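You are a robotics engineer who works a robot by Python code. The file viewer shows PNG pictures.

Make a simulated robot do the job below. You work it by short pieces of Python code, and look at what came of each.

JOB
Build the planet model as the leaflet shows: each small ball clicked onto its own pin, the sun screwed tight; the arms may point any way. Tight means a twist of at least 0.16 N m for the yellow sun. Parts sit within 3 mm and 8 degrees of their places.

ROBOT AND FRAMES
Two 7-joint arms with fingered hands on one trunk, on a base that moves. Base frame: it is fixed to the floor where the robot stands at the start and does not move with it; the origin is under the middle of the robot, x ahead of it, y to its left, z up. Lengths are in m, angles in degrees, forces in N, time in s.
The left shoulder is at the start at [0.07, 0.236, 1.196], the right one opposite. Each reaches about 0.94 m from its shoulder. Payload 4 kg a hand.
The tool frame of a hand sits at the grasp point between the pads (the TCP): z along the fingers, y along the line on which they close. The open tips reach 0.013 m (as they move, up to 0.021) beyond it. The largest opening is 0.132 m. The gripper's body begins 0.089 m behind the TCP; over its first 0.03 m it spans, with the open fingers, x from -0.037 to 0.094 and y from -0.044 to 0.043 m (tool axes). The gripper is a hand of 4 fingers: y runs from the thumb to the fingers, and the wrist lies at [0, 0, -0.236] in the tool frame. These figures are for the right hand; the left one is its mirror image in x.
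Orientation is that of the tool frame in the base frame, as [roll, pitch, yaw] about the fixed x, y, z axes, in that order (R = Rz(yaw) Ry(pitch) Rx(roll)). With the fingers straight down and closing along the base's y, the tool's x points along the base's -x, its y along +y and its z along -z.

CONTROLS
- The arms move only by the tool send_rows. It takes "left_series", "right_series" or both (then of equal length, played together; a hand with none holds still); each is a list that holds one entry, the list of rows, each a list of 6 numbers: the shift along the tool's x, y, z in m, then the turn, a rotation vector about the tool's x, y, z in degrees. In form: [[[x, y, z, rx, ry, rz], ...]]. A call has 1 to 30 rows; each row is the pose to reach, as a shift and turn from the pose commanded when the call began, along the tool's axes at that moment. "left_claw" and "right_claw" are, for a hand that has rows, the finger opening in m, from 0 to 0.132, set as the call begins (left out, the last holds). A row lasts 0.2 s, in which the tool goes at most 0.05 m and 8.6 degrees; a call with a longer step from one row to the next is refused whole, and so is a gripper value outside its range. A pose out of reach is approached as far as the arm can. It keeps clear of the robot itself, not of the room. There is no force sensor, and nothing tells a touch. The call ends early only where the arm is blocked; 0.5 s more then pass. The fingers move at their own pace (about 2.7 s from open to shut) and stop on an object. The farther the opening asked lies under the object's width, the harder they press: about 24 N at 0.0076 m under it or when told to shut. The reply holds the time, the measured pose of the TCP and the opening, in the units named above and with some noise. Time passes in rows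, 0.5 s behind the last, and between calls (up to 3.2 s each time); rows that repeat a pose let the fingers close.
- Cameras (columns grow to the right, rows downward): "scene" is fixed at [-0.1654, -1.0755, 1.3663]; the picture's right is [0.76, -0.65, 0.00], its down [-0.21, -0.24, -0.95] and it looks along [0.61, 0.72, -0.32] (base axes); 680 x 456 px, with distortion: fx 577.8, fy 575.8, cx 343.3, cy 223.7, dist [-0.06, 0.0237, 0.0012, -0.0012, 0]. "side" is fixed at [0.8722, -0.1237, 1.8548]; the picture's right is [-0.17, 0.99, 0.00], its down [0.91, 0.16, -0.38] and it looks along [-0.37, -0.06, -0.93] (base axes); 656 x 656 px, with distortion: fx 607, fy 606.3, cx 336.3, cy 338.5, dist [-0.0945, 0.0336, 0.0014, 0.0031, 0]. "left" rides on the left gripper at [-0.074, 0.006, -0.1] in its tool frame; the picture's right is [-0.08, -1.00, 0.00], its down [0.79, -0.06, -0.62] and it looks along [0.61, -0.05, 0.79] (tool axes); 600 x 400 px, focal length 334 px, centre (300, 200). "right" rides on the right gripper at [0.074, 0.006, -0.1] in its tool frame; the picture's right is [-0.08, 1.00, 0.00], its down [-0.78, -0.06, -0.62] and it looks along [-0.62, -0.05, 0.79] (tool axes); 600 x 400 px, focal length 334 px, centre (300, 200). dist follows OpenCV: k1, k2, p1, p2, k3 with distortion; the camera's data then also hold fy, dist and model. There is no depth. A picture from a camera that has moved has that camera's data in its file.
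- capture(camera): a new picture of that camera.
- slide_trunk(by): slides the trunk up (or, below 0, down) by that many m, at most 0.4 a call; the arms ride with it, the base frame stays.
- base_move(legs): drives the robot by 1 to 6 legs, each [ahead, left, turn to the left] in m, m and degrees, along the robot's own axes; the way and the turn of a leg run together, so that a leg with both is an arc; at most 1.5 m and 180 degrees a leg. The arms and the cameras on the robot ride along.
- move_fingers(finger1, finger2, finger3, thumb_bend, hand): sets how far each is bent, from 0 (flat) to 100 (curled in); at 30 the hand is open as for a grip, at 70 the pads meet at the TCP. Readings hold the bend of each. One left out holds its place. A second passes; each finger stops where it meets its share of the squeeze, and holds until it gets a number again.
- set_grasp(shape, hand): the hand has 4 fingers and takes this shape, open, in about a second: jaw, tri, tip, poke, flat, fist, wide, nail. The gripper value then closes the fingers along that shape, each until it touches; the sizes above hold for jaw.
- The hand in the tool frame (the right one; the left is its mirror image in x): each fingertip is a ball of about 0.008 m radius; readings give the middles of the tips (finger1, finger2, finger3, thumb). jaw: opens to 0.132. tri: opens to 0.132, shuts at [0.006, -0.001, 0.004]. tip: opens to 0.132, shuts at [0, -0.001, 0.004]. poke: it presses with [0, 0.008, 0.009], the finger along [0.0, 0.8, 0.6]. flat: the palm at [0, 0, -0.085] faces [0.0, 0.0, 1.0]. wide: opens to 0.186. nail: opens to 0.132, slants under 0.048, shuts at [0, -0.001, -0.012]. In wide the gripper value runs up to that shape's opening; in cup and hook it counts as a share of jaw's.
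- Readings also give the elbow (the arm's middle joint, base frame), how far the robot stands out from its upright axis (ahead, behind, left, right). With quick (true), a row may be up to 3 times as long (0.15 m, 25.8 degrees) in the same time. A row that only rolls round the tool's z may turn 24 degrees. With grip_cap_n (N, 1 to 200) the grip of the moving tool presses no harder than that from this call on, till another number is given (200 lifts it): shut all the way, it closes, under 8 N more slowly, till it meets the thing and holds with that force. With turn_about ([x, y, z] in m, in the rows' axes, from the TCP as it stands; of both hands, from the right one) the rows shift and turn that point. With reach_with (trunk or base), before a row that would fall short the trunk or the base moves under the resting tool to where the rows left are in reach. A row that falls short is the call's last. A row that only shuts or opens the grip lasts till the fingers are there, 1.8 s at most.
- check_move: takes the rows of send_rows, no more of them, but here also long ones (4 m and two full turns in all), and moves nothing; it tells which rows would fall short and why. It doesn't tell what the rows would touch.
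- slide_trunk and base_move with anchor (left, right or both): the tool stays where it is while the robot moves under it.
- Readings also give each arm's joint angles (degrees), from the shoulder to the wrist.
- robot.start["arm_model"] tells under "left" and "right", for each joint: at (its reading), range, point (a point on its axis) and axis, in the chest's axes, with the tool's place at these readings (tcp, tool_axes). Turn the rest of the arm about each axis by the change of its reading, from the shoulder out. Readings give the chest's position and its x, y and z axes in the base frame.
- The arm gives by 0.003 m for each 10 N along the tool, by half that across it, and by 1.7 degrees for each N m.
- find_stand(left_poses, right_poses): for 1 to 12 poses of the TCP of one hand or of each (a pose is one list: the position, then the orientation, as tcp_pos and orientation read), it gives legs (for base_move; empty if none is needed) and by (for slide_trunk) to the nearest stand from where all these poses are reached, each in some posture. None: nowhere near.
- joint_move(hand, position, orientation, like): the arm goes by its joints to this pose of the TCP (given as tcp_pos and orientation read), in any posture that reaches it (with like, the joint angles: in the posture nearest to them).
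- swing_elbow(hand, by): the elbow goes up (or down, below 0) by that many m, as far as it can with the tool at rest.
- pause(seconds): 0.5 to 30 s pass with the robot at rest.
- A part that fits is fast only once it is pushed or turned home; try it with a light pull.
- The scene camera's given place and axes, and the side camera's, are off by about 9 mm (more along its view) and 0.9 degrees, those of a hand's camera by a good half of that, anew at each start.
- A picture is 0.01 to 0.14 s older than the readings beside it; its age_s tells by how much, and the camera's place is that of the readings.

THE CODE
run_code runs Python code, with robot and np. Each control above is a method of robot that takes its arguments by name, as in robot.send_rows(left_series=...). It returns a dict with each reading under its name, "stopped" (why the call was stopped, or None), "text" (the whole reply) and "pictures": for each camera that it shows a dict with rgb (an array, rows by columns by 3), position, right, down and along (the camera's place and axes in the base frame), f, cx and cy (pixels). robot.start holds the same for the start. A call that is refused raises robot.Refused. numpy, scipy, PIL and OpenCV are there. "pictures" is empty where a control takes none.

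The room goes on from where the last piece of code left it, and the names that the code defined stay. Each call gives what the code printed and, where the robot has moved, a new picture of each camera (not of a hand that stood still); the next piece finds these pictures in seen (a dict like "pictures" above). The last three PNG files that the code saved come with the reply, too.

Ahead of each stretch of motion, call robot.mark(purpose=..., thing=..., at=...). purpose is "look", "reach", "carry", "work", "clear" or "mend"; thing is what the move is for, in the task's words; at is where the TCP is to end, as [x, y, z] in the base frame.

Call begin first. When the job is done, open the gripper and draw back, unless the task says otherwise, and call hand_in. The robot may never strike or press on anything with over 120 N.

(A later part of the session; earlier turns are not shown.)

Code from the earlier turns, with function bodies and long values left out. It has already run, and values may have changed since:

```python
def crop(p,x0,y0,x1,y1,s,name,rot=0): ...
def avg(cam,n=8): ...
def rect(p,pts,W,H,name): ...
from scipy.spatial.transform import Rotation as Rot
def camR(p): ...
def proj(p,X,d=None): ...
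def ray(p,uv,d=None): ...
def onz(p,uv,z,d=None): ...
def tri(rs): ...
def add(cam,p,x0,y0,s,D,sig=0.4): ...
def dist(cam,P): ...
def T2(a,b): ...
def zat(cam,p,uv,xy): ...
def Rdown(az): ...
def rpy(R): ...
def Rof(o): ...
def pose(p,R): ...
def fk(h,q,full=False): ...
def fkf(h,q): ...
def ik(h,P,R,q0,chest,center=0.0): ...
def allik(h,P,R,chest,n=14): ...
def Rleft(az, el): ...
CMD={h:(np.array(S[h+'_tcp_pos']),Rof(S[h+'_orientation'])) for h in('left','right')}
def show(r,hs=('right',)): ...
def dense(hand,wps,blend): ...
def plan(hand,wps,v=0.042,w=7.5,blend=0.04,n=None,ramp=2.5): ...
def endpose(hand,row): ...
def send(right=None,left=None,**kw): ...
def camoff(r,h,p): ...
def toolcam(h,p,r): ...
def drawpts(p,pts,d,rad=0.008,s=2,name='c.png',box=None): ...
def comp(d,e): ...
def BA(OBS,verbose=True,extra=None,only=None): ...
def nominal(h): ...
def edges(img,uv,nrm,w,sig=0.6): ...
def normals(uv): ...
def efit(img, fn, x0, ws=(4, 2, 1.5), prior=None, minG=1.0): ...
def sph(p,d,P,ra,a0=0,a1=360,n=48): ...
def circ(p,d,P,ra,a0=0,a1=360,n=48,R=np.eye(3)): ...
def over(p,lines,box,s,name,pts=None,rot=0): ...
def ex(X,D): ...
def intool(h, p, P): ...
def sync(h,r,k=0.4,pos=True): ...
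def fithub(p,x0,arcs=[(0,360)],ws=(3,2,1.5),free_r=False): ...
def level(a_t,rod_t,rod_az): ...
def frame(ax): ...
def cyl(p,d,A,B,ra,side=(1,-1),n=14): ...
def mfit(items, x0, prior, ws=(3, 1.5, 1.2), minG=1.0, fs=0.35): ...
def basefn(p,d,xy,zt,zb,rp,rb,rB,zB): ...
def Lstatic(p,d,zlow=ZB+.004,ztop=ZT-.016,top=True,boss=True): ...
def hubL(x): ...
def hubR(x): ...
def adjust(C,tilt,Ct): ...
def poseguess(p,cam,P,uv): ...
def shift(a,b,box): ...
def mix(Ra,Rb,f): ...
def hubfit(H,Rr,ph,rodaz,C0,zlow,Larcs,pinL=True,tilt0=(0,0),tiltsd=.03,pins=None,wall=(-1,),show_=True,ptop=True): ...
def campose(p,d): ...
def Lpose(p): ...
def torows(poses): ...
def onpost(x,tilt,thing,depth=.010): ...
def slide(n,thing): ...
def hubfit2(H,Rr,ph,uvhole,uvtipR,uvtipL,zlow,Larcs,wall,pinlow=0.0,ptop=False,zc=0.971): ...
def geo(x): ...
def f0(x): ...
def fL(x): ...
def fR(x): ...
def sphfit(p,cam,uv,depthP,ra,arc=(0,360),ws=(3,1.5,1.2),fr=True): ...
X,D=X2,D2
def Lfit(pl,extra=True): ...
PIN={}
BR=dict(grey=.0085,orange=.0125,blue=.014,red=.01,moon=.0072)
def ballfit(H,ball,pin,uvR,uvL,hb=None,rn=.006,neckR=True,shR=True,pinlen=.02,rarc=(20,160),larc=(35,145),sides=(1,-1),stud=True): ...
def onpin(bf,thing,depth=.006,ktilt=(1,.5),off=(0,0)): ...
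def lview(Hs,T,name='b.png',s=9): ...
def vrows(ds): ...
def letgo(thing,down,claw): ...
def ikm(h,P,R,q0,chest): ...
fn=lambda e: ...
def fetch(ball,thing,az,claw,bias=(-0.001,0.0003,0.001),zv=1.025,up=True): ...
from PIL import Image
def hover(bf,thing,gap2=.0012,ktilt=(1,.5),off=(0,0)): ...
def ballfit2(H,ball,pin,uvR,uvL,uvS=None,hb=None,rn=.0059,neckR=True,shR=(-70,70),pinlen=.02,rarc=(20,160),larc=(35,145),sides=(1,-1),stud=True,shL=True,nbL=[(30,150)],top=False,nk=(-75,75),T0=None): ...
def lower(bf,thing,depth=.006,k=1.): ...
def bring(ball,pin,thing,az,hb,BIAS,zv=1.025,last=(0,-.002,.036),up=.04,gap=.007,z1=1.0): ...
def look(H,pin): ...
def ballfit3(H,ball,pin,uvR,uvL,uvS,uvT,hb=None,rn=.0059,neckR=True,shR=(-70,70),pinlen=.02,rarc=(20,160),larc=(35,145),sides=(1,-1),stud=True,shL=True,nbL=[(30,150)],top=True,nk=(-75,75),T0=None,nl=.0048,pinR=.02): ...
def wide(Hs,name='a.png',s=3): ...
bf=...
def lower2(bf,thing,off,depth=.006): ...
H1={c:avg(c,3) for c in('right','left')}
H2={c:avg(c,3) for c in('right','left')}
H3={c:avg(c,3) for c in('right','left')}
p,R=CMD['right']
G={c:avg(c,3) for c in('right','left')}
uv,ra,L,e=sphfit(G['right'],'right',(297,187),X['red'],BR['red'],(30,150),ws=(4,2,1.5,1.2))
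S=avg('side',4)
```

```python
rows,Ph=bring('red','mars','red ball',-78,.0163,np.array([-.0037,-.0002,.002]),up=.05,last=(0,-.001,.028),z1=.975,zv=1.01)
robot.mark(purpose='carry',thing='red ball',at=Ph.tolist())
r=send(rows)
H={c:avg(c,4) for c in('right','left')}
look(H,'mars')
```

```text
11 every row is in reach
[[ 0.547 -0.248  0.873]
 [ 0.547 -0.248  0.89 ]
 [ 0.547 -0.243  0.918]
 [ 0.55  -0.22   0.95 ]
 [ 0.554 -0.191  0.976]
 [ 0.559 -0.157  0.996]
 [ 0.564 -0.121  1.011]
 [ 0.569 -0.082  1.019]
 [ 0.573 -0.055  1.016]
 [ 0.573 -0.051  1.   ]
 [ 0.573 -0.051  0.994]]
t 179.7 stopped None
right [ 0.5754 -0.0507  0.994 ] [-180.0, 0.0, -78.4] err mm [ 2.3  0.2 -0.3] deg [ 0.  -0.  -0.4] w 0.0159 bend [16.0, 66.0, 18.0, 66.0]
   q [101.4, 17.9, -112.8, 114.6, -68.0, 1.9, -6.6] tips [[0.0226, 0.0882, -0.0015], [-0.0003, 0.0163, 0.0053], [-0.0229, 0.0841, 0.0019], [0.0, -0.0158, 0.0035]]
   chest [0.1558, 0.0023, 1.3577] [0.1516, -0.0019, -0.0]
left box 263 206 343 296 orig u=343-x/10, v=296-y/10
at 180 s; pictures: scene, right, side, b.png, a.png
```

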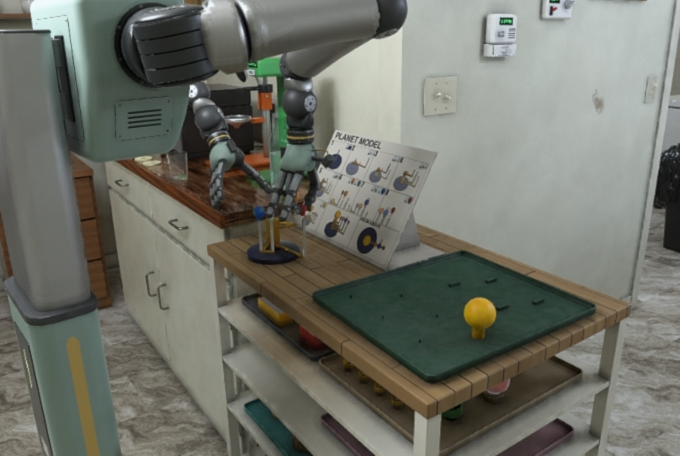

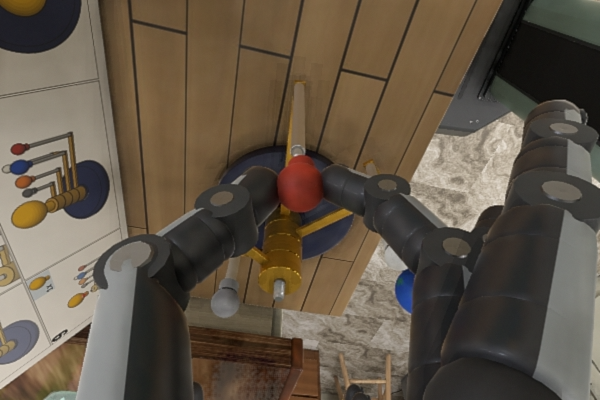

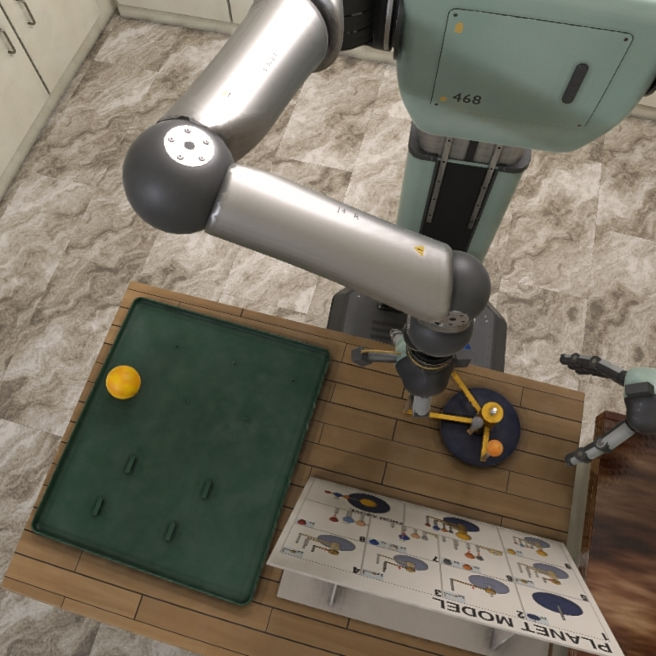

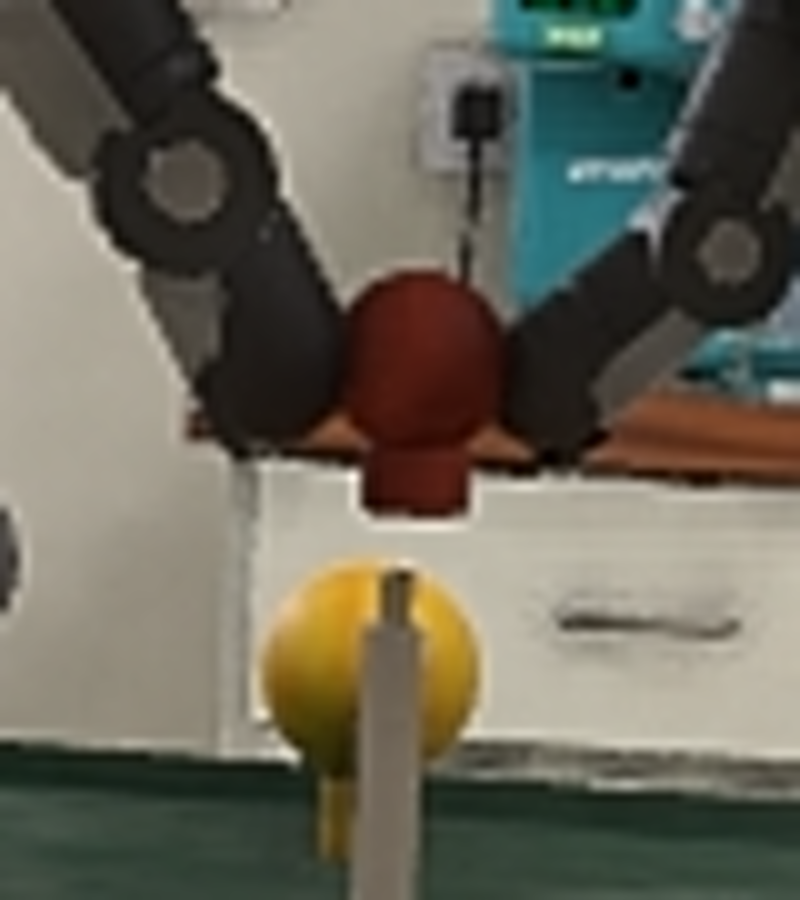

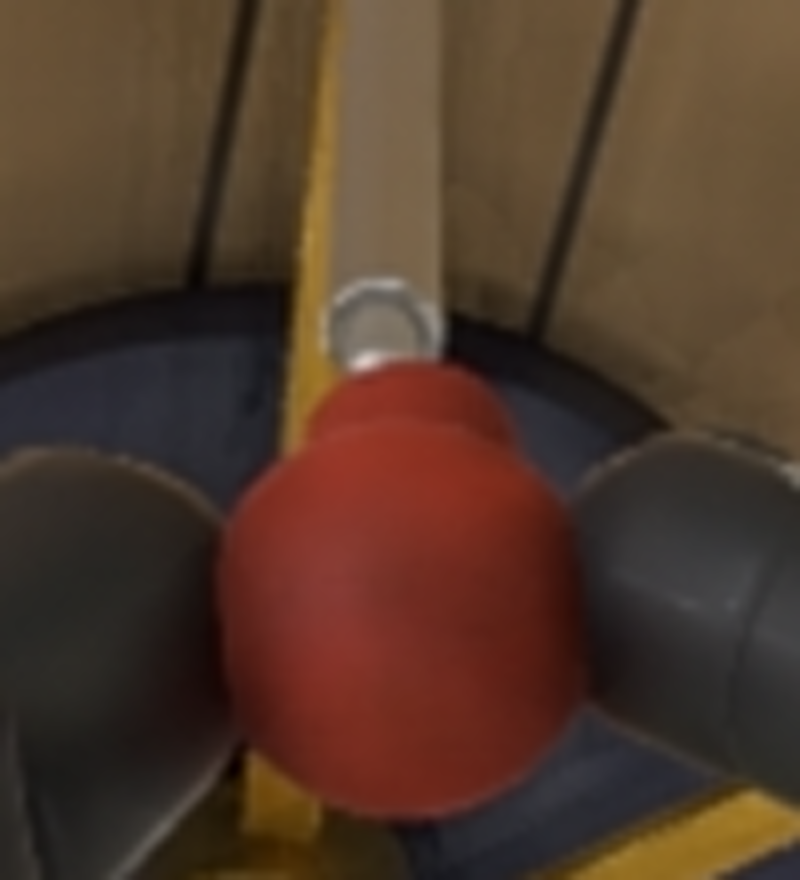

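```python
bf=ballfit3(H,'red','mars',(300.3,187.3),(343-42.2,296-36.5),(298,145.5),(343-39.4,296-62.8),hb=.0163,rarc=(30,150),larc=(40,140),nl=.004,shR=(-70,70),nk=(-60,60))
```

```text
ball [ 0.5763 -0.0505  0.9874] pin [ 0.5777 -0.0504  0.965 ] socket off mm [-1.7  -0.35  6.52] tilt [1.1 0.8] sd [0.7 1.8] dims [0.0099 0.0159 0.0059] eR [-3.2 -1.2 -0.4] eL [ 0.5 -2.5  0.2]
at 180 s; pictures: a.png, b.png
```

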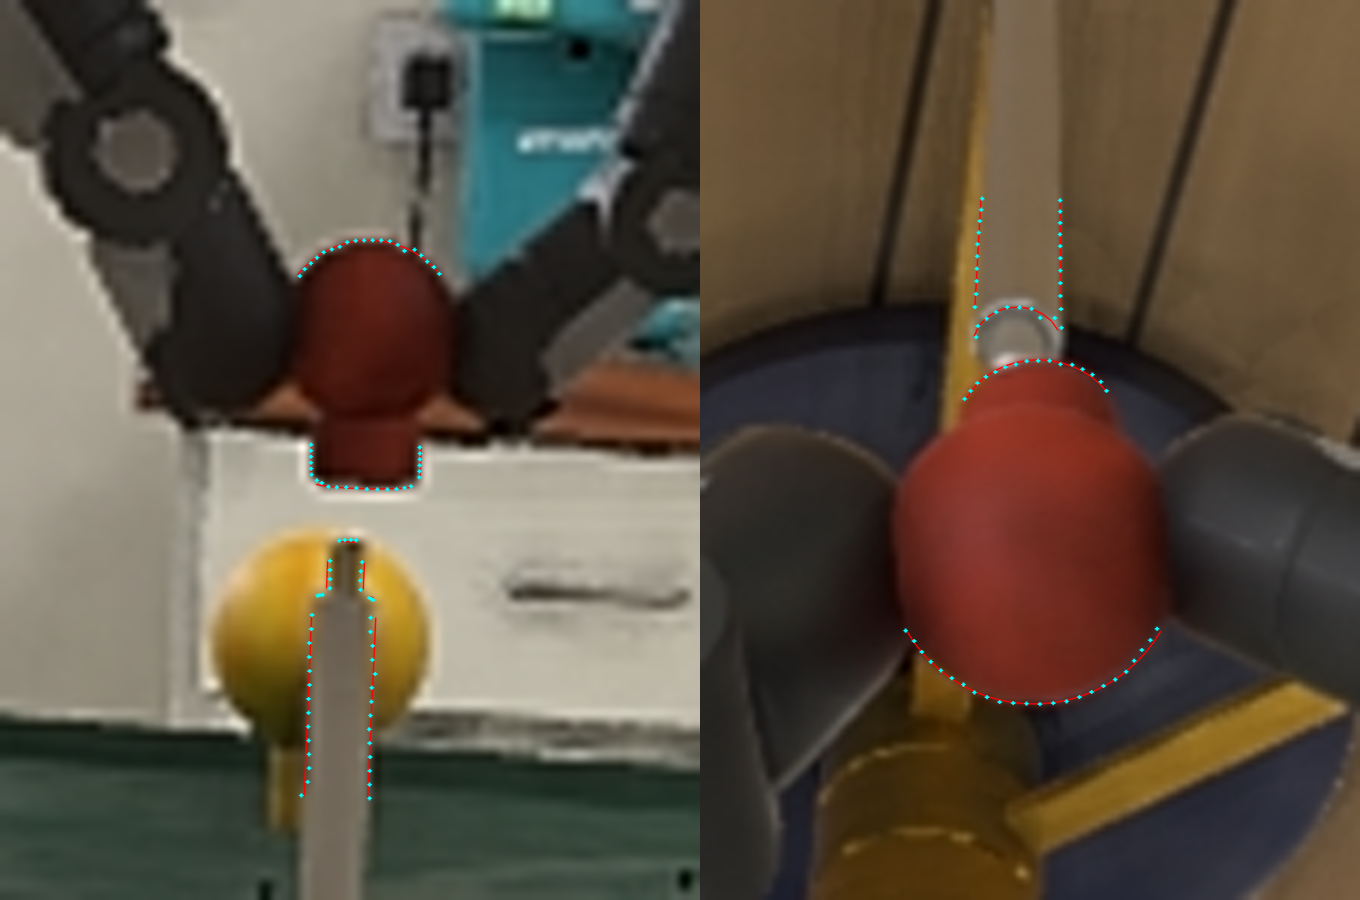

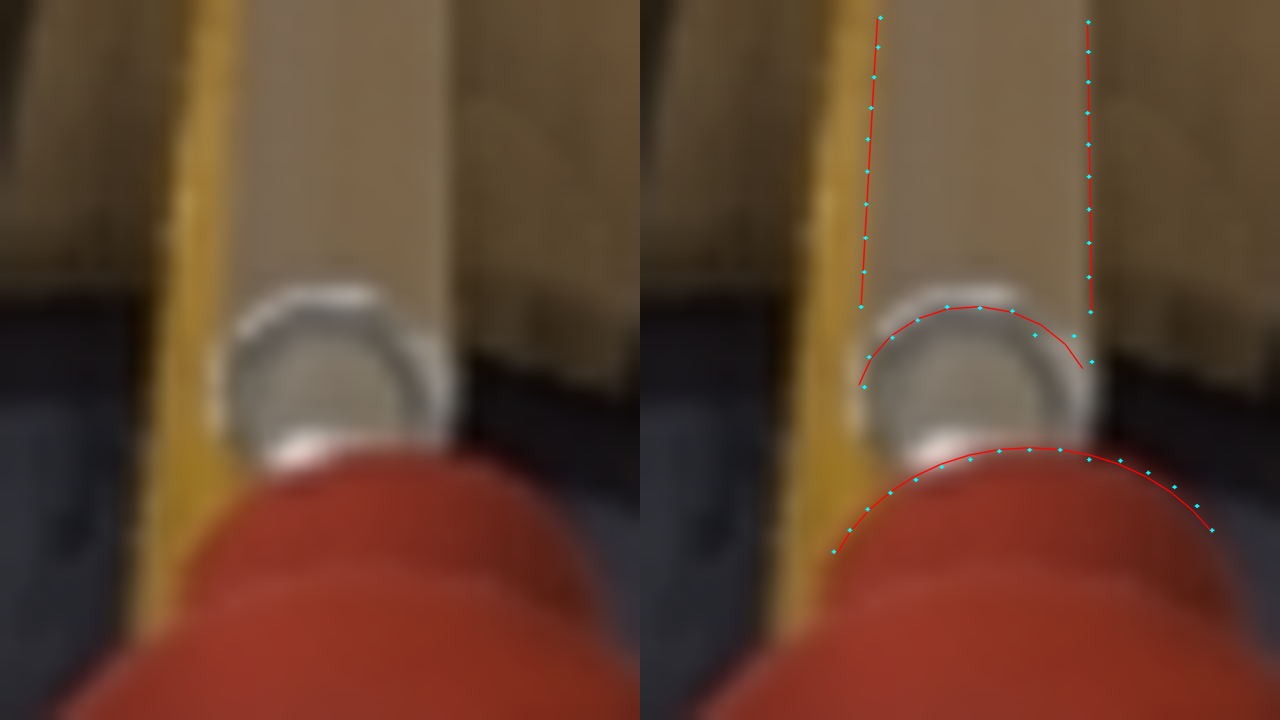

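```python
r=lower2(bf,'red ball',np.array([-.0002,-.0004]),depth=.0058)
H1={c:avg(c,3) for c in('right','left')}
lview([H,H1],bf['T'],'b.png',9)
Image.fromarray(np.hstack([over(q['right'],[],(245,75,355,225),6,None) for q in (H,H1)])).save('a.png')
```

```text
t 181.0 stopped None
right [ 0.5774 -0.0521  0.9824] [180.0, -0.1, -77.9] err mm [ 2.8 -1.1  0.4] deg [-0.1  -0.02  0.1 ] w 0.016 bend [16.0, 66.0, 18.0, 66.0]
   q [100.2, 17.5, -113.7, 113.4, -67.4, 0.9, -8.0] tips [[0.0226, 0.0882, -0.0015], [-0.0005, 0.0144, 0.0046], [-0.0229, 0.0841, 0.0019], [-0.0005, -0.0151, 0.0027]]
   chest [0.1555, 0.0022, 1.3578] [0.1516, -0.0019, -0.0]
at 181 s; pictures: scene, right, side, b.png, a.png
```

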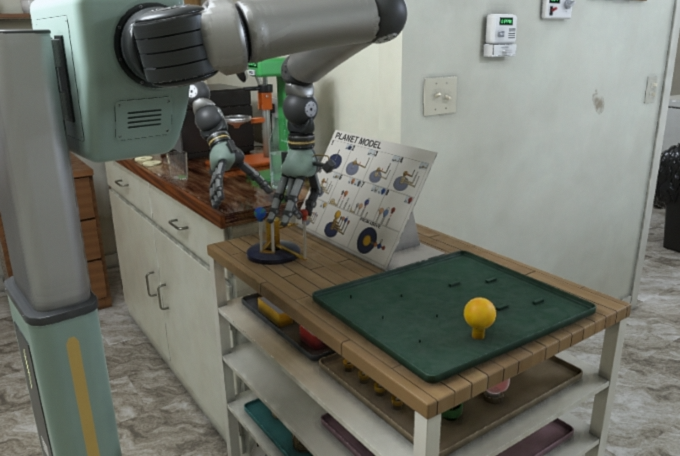

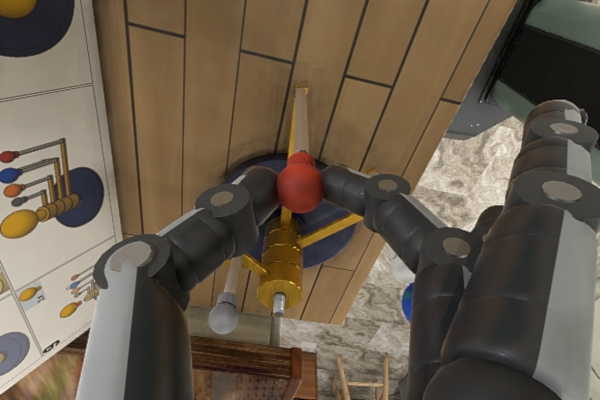

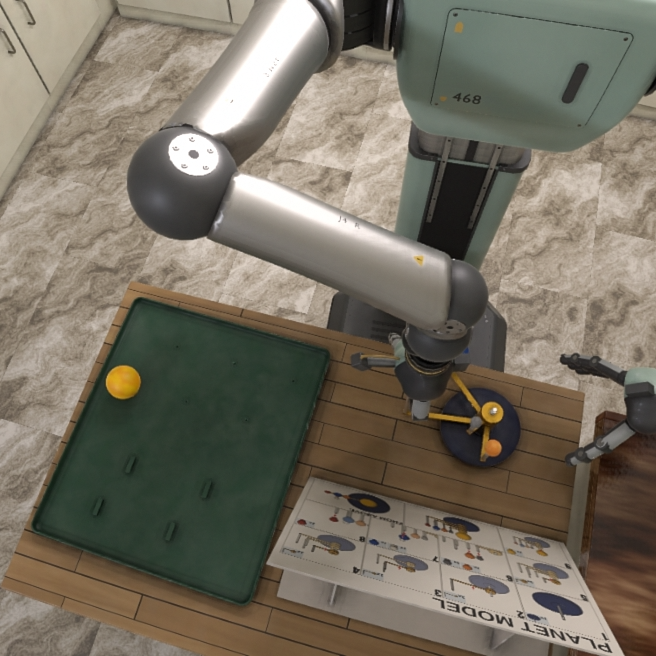

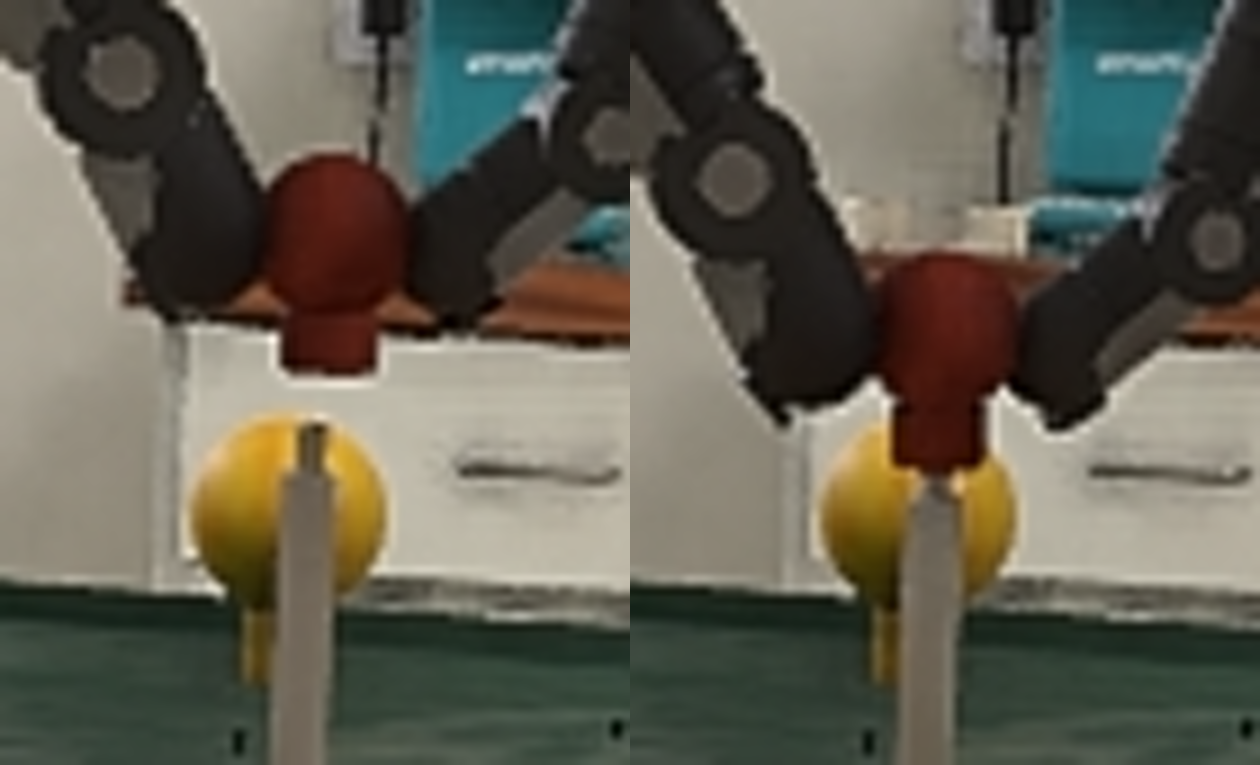

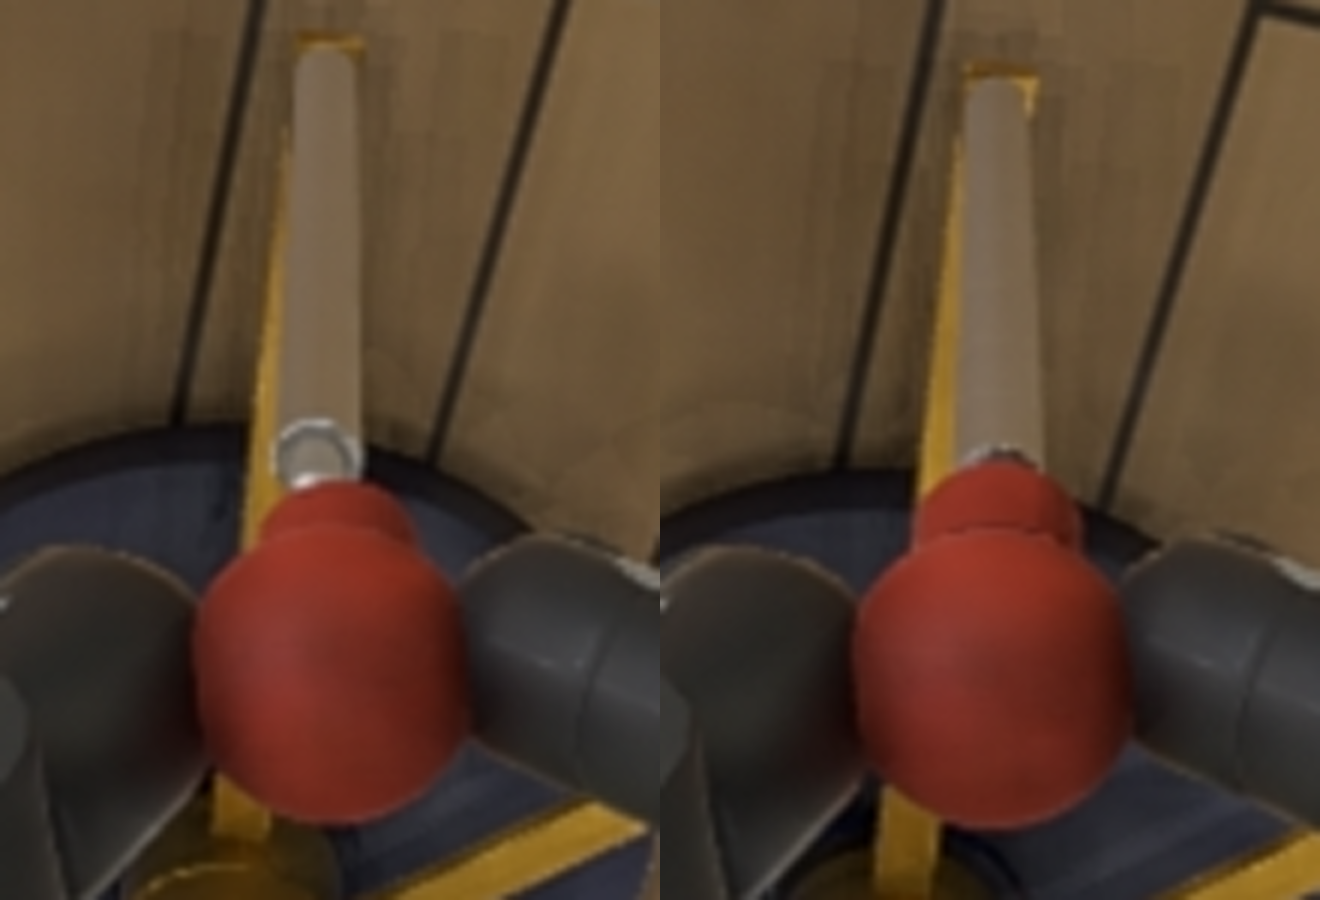

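```python
H1={c:avg(c,5) for c in('right','left')}
look(H1,'mars')
wide([H,H1],'c.png')
```

```text
left box 263 206 343 296 orig u=343-x/10, v=296-y/10
at 181 s; pictures: b.png, a.png, c.png
```

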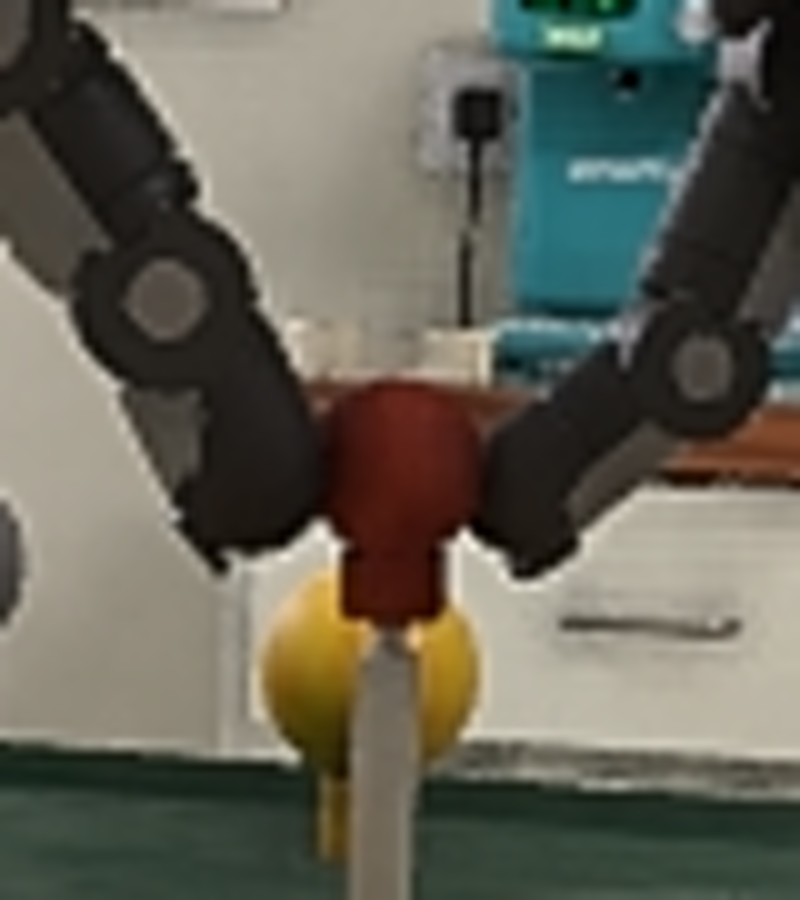

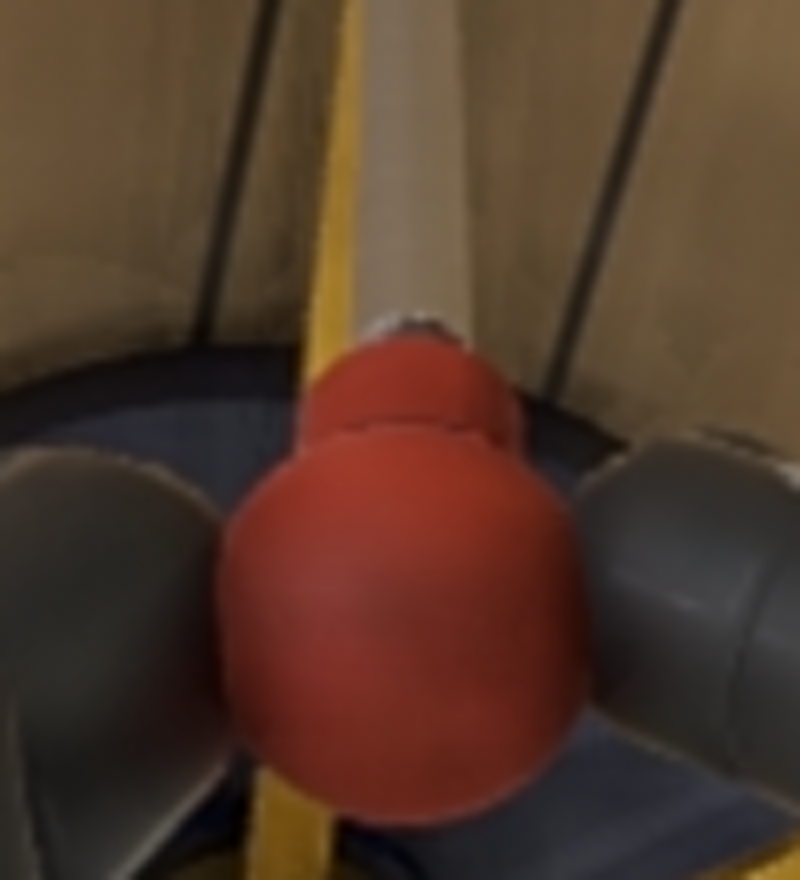

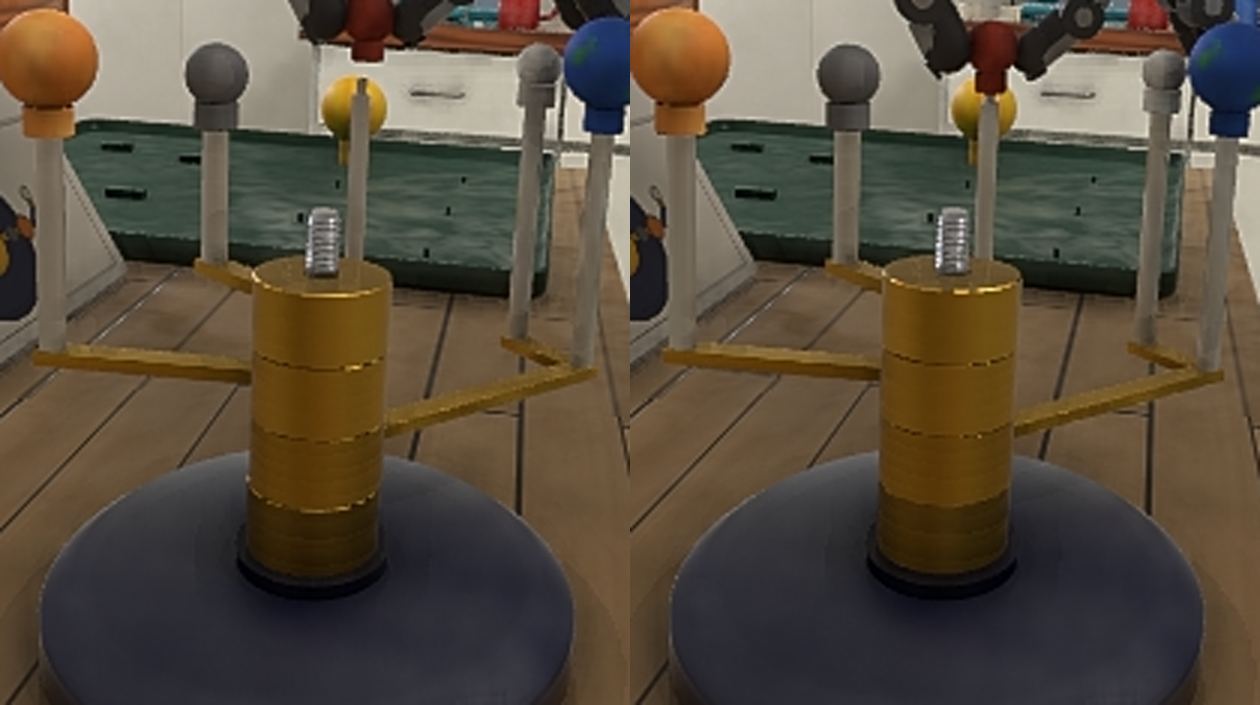

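```python
bf0=bf
bf=ballfit3(H1,'red','mars',(300.5,188.3),(343-40.2,296-47.3),(301.3,149.8),(343-38.7,296-65.3),hb=.0159,rarc=(30,150),larc=(50,130),nl=.004,shR=(-35,35),nk=(-70,70),top=False,stud=False,nbL=[(25,55),(125,155)],T0=np.array([.5785,-.0525,.9625]))
```

```text
ball [ 0.578  -0.0498  0.9768] pin [ 0.5782 -0.0525  0.9625] socket off mm [-0.16  0.29 -1.34] tilt [-0.5  8.8] sd [0.7 2. ] dims [0.01   0.0158 0.0059] eR [-2.   0.8  0.4] eL [ 0.4 -2.   0.2]
at 181 s; pictures: a.png, b.png
```

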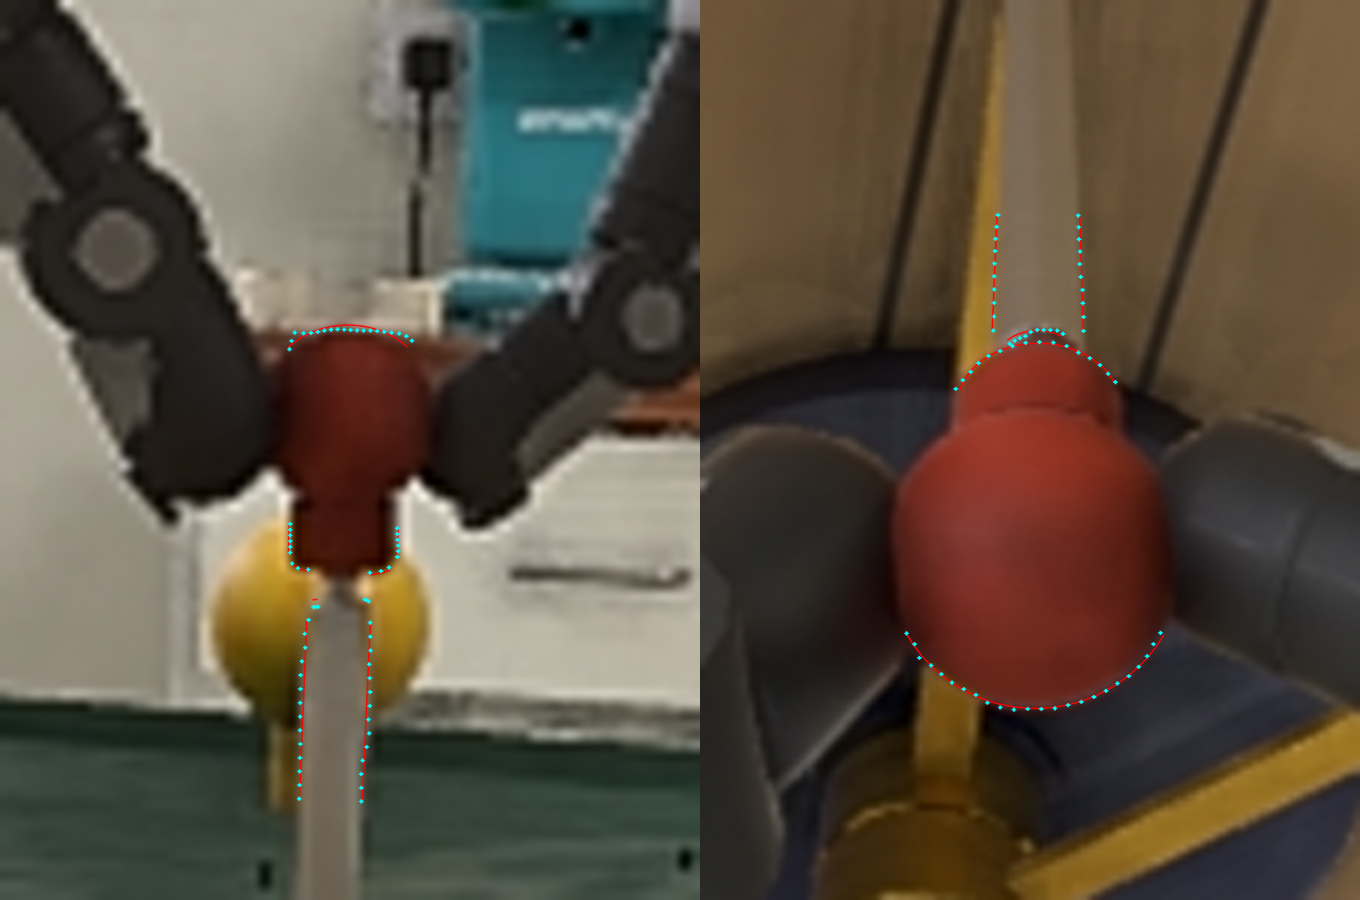

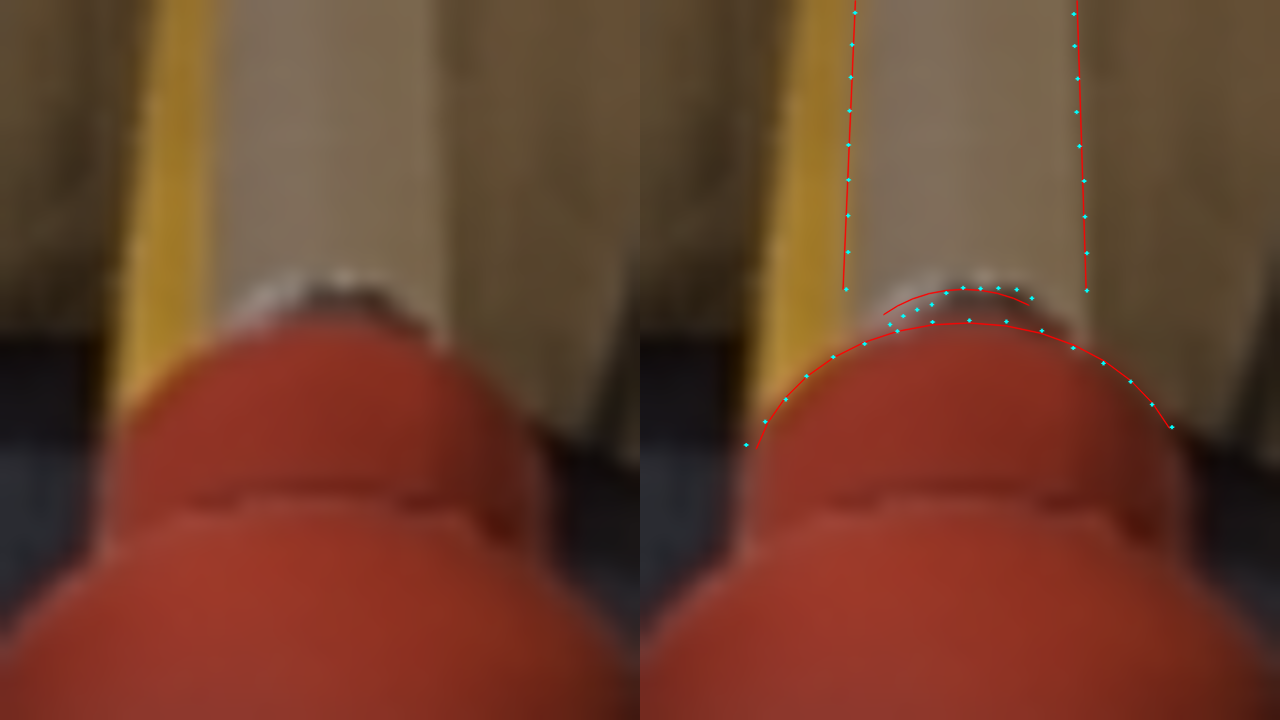

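```python
p,R=CMD['right']
Pn,Rn=adjust(bf['B'],np.radians([-.3,8.7]),bf['B'])
print(Pn-p, np.degrees(Rot.from_matrix(Rn@R.T).as_rotvec()))
```

```text
[ 0.0001 -0.0031 -0.    ] [ 8.6013  0.2966 -0.    ]
at 181 s; pictures: none, as the robot has not moved
```

```python
poses=[(.5*(p+Pn),mix(R,Rn,.5)),(Pn,Rn),(Pn-[0,0,.0015],Rn)]
robot.mark(purpose='mend',thing='red ball',at=poses[-1][0].tolist())
r=send(torows(poses))
H2={c:avg(c,4) for c in('right','left')}
lview([H,H1,H2],bf0['T'],'b.png',7)
Image.fromarray(np.hstack([over(q['right'],[],(245,75,355,225),6,None) for q in (H1,H2)])).save('a.png')
```

```text
t 182.5 stopped None
right [ 0.5767 -0.055   0.9803] [-178.2, 8.3, -77.9] err mm [ 2.  -0.9 -0.1] deg [-0.11 -0.32 -0.05] w 0.014 bend [16.0, 68.0, 18.0, 67.0]
   q [98.3, 26.3, -113.1, 117.3, -60.8, -2.1, -13.2] tips [[0.0226, 0.0882, -0.0015], [-0.0002, 0.0122, 0.0037], [-0.0229, 0.0841, 0.0019], [0.0004, -0.0123, 0.0019]]
   chest [0.1557, 0.0022, 1.3577] [0.1516, -0.0019, -0.0]
at 183 s; pictures: scene, right, side, b.png, a.png
```

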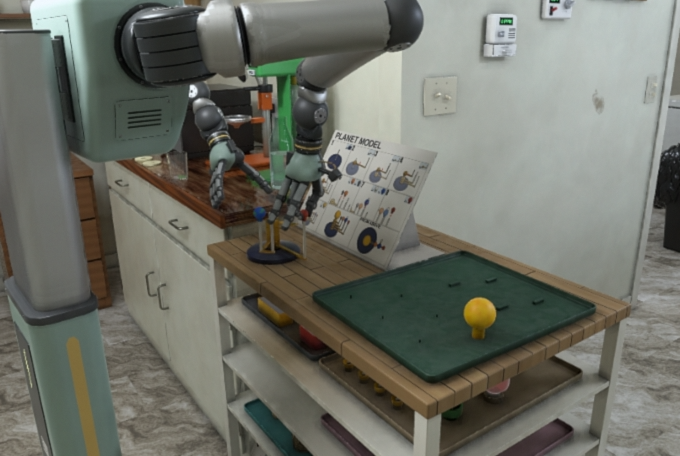

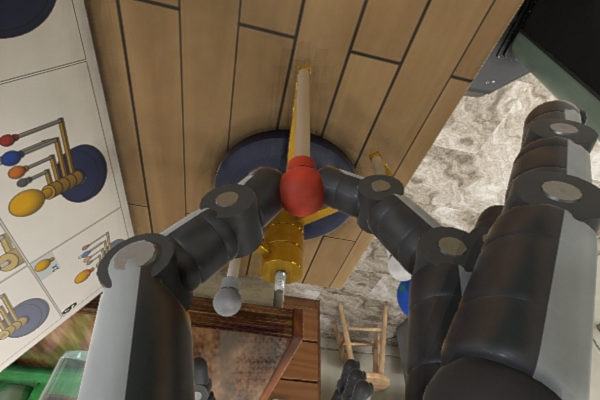

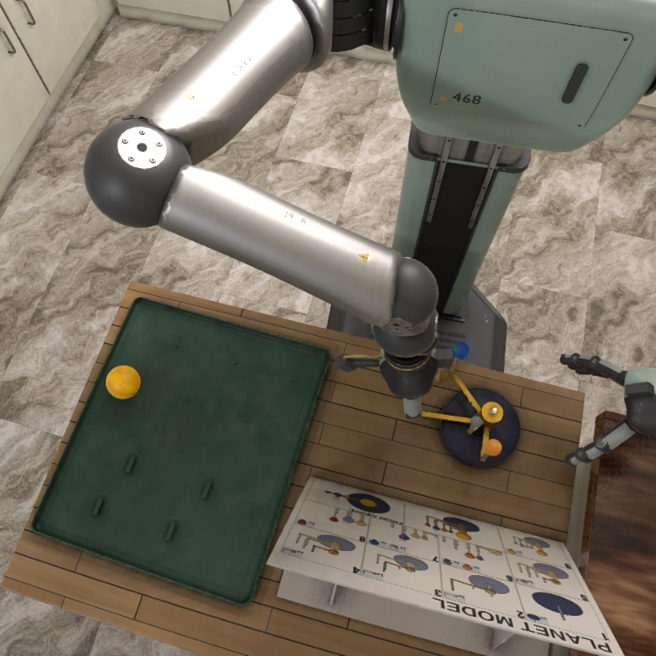

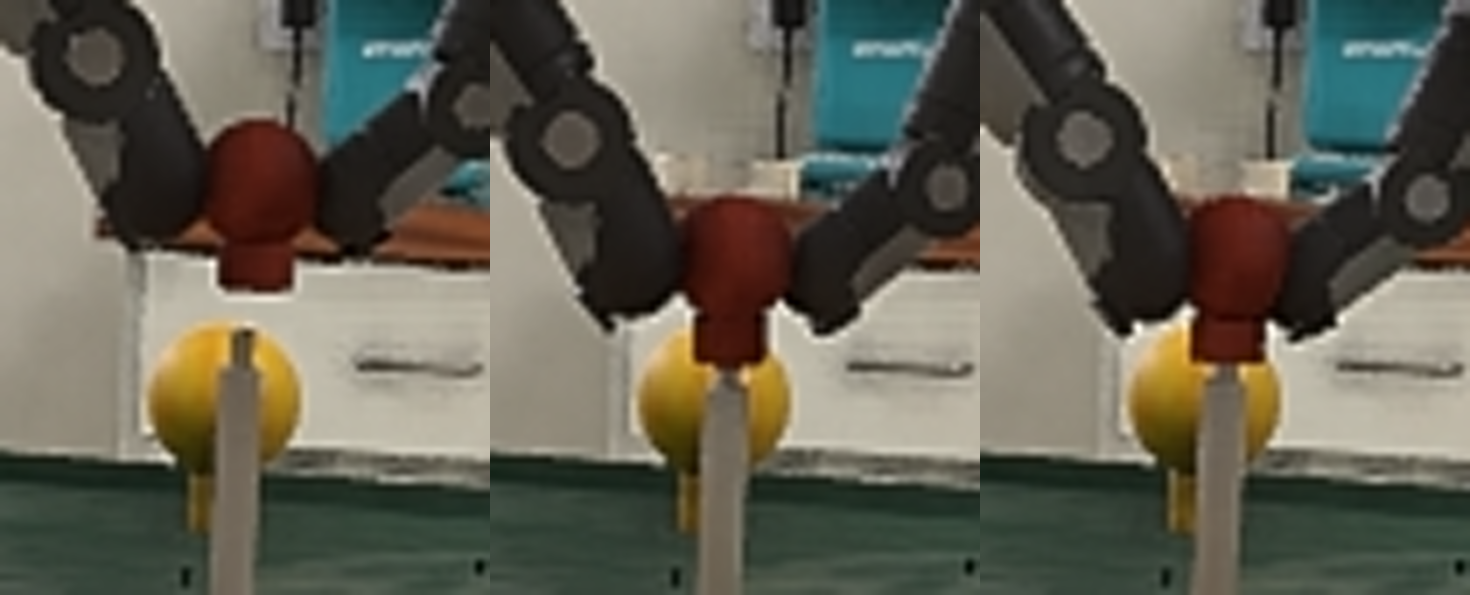

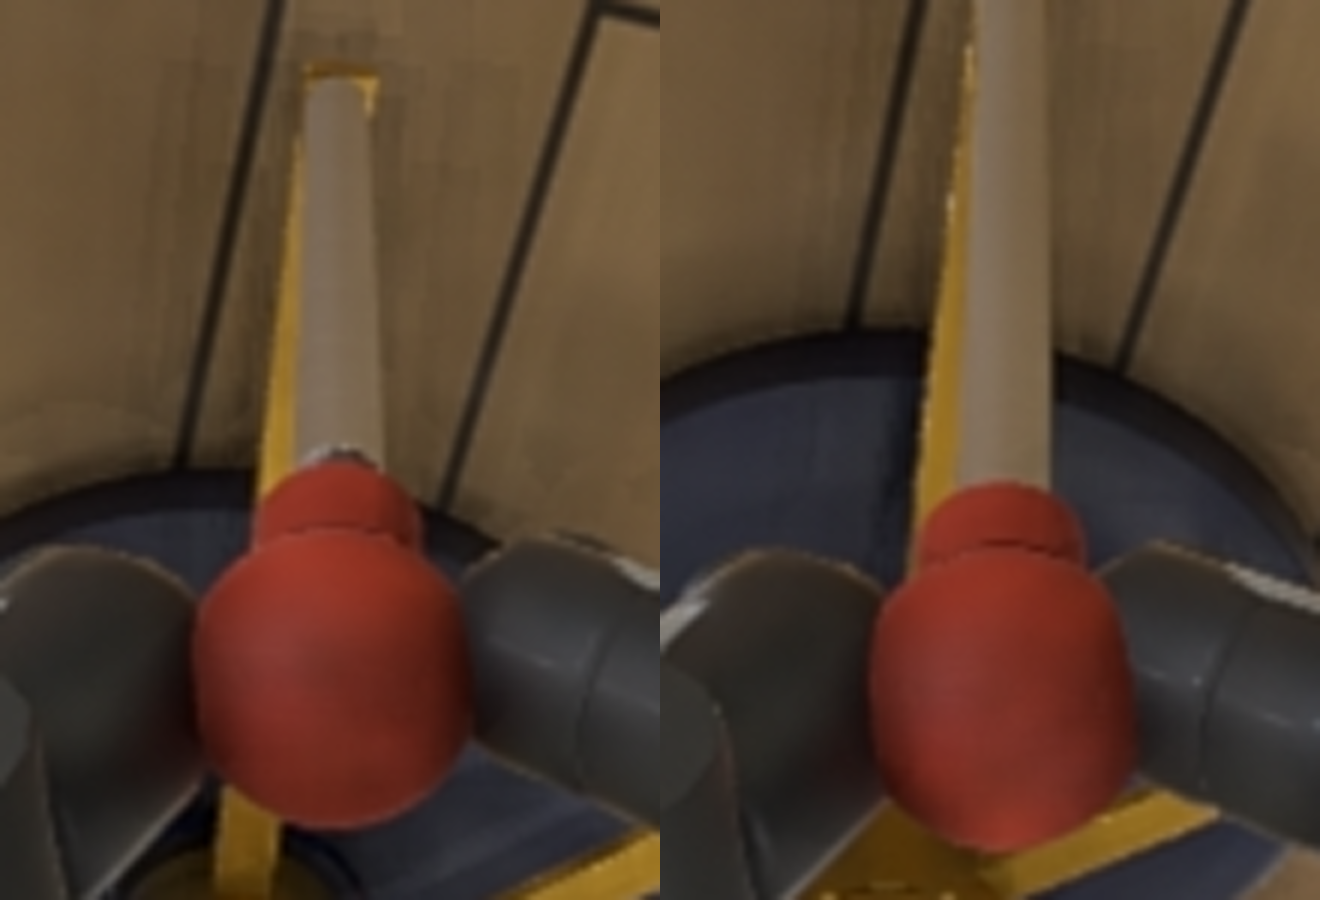

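```python
H2={c:avg(c,6) for c in('right','left')}
uL=proj(H['left'],bf0['T'],D['left']+Lpose(H['left']))[0].astype(int)
Image.fromarray(np.hstack([over(q['left'],[],(uL[0]-14,uL[1]-18,uL[0]+14,uL[1]+32),18,None,rot=2) for q in (H,H1,H2)])).save('b.png')
wide([H,H2],'c.png')
Image.fromarray(np.hstack([over(q['right'],[],(220,120,380,280),4,None) for q in (H,H2)])).save('a.png')
```

```text
at 183 s; pictures: b.png, c.png, a.png
```

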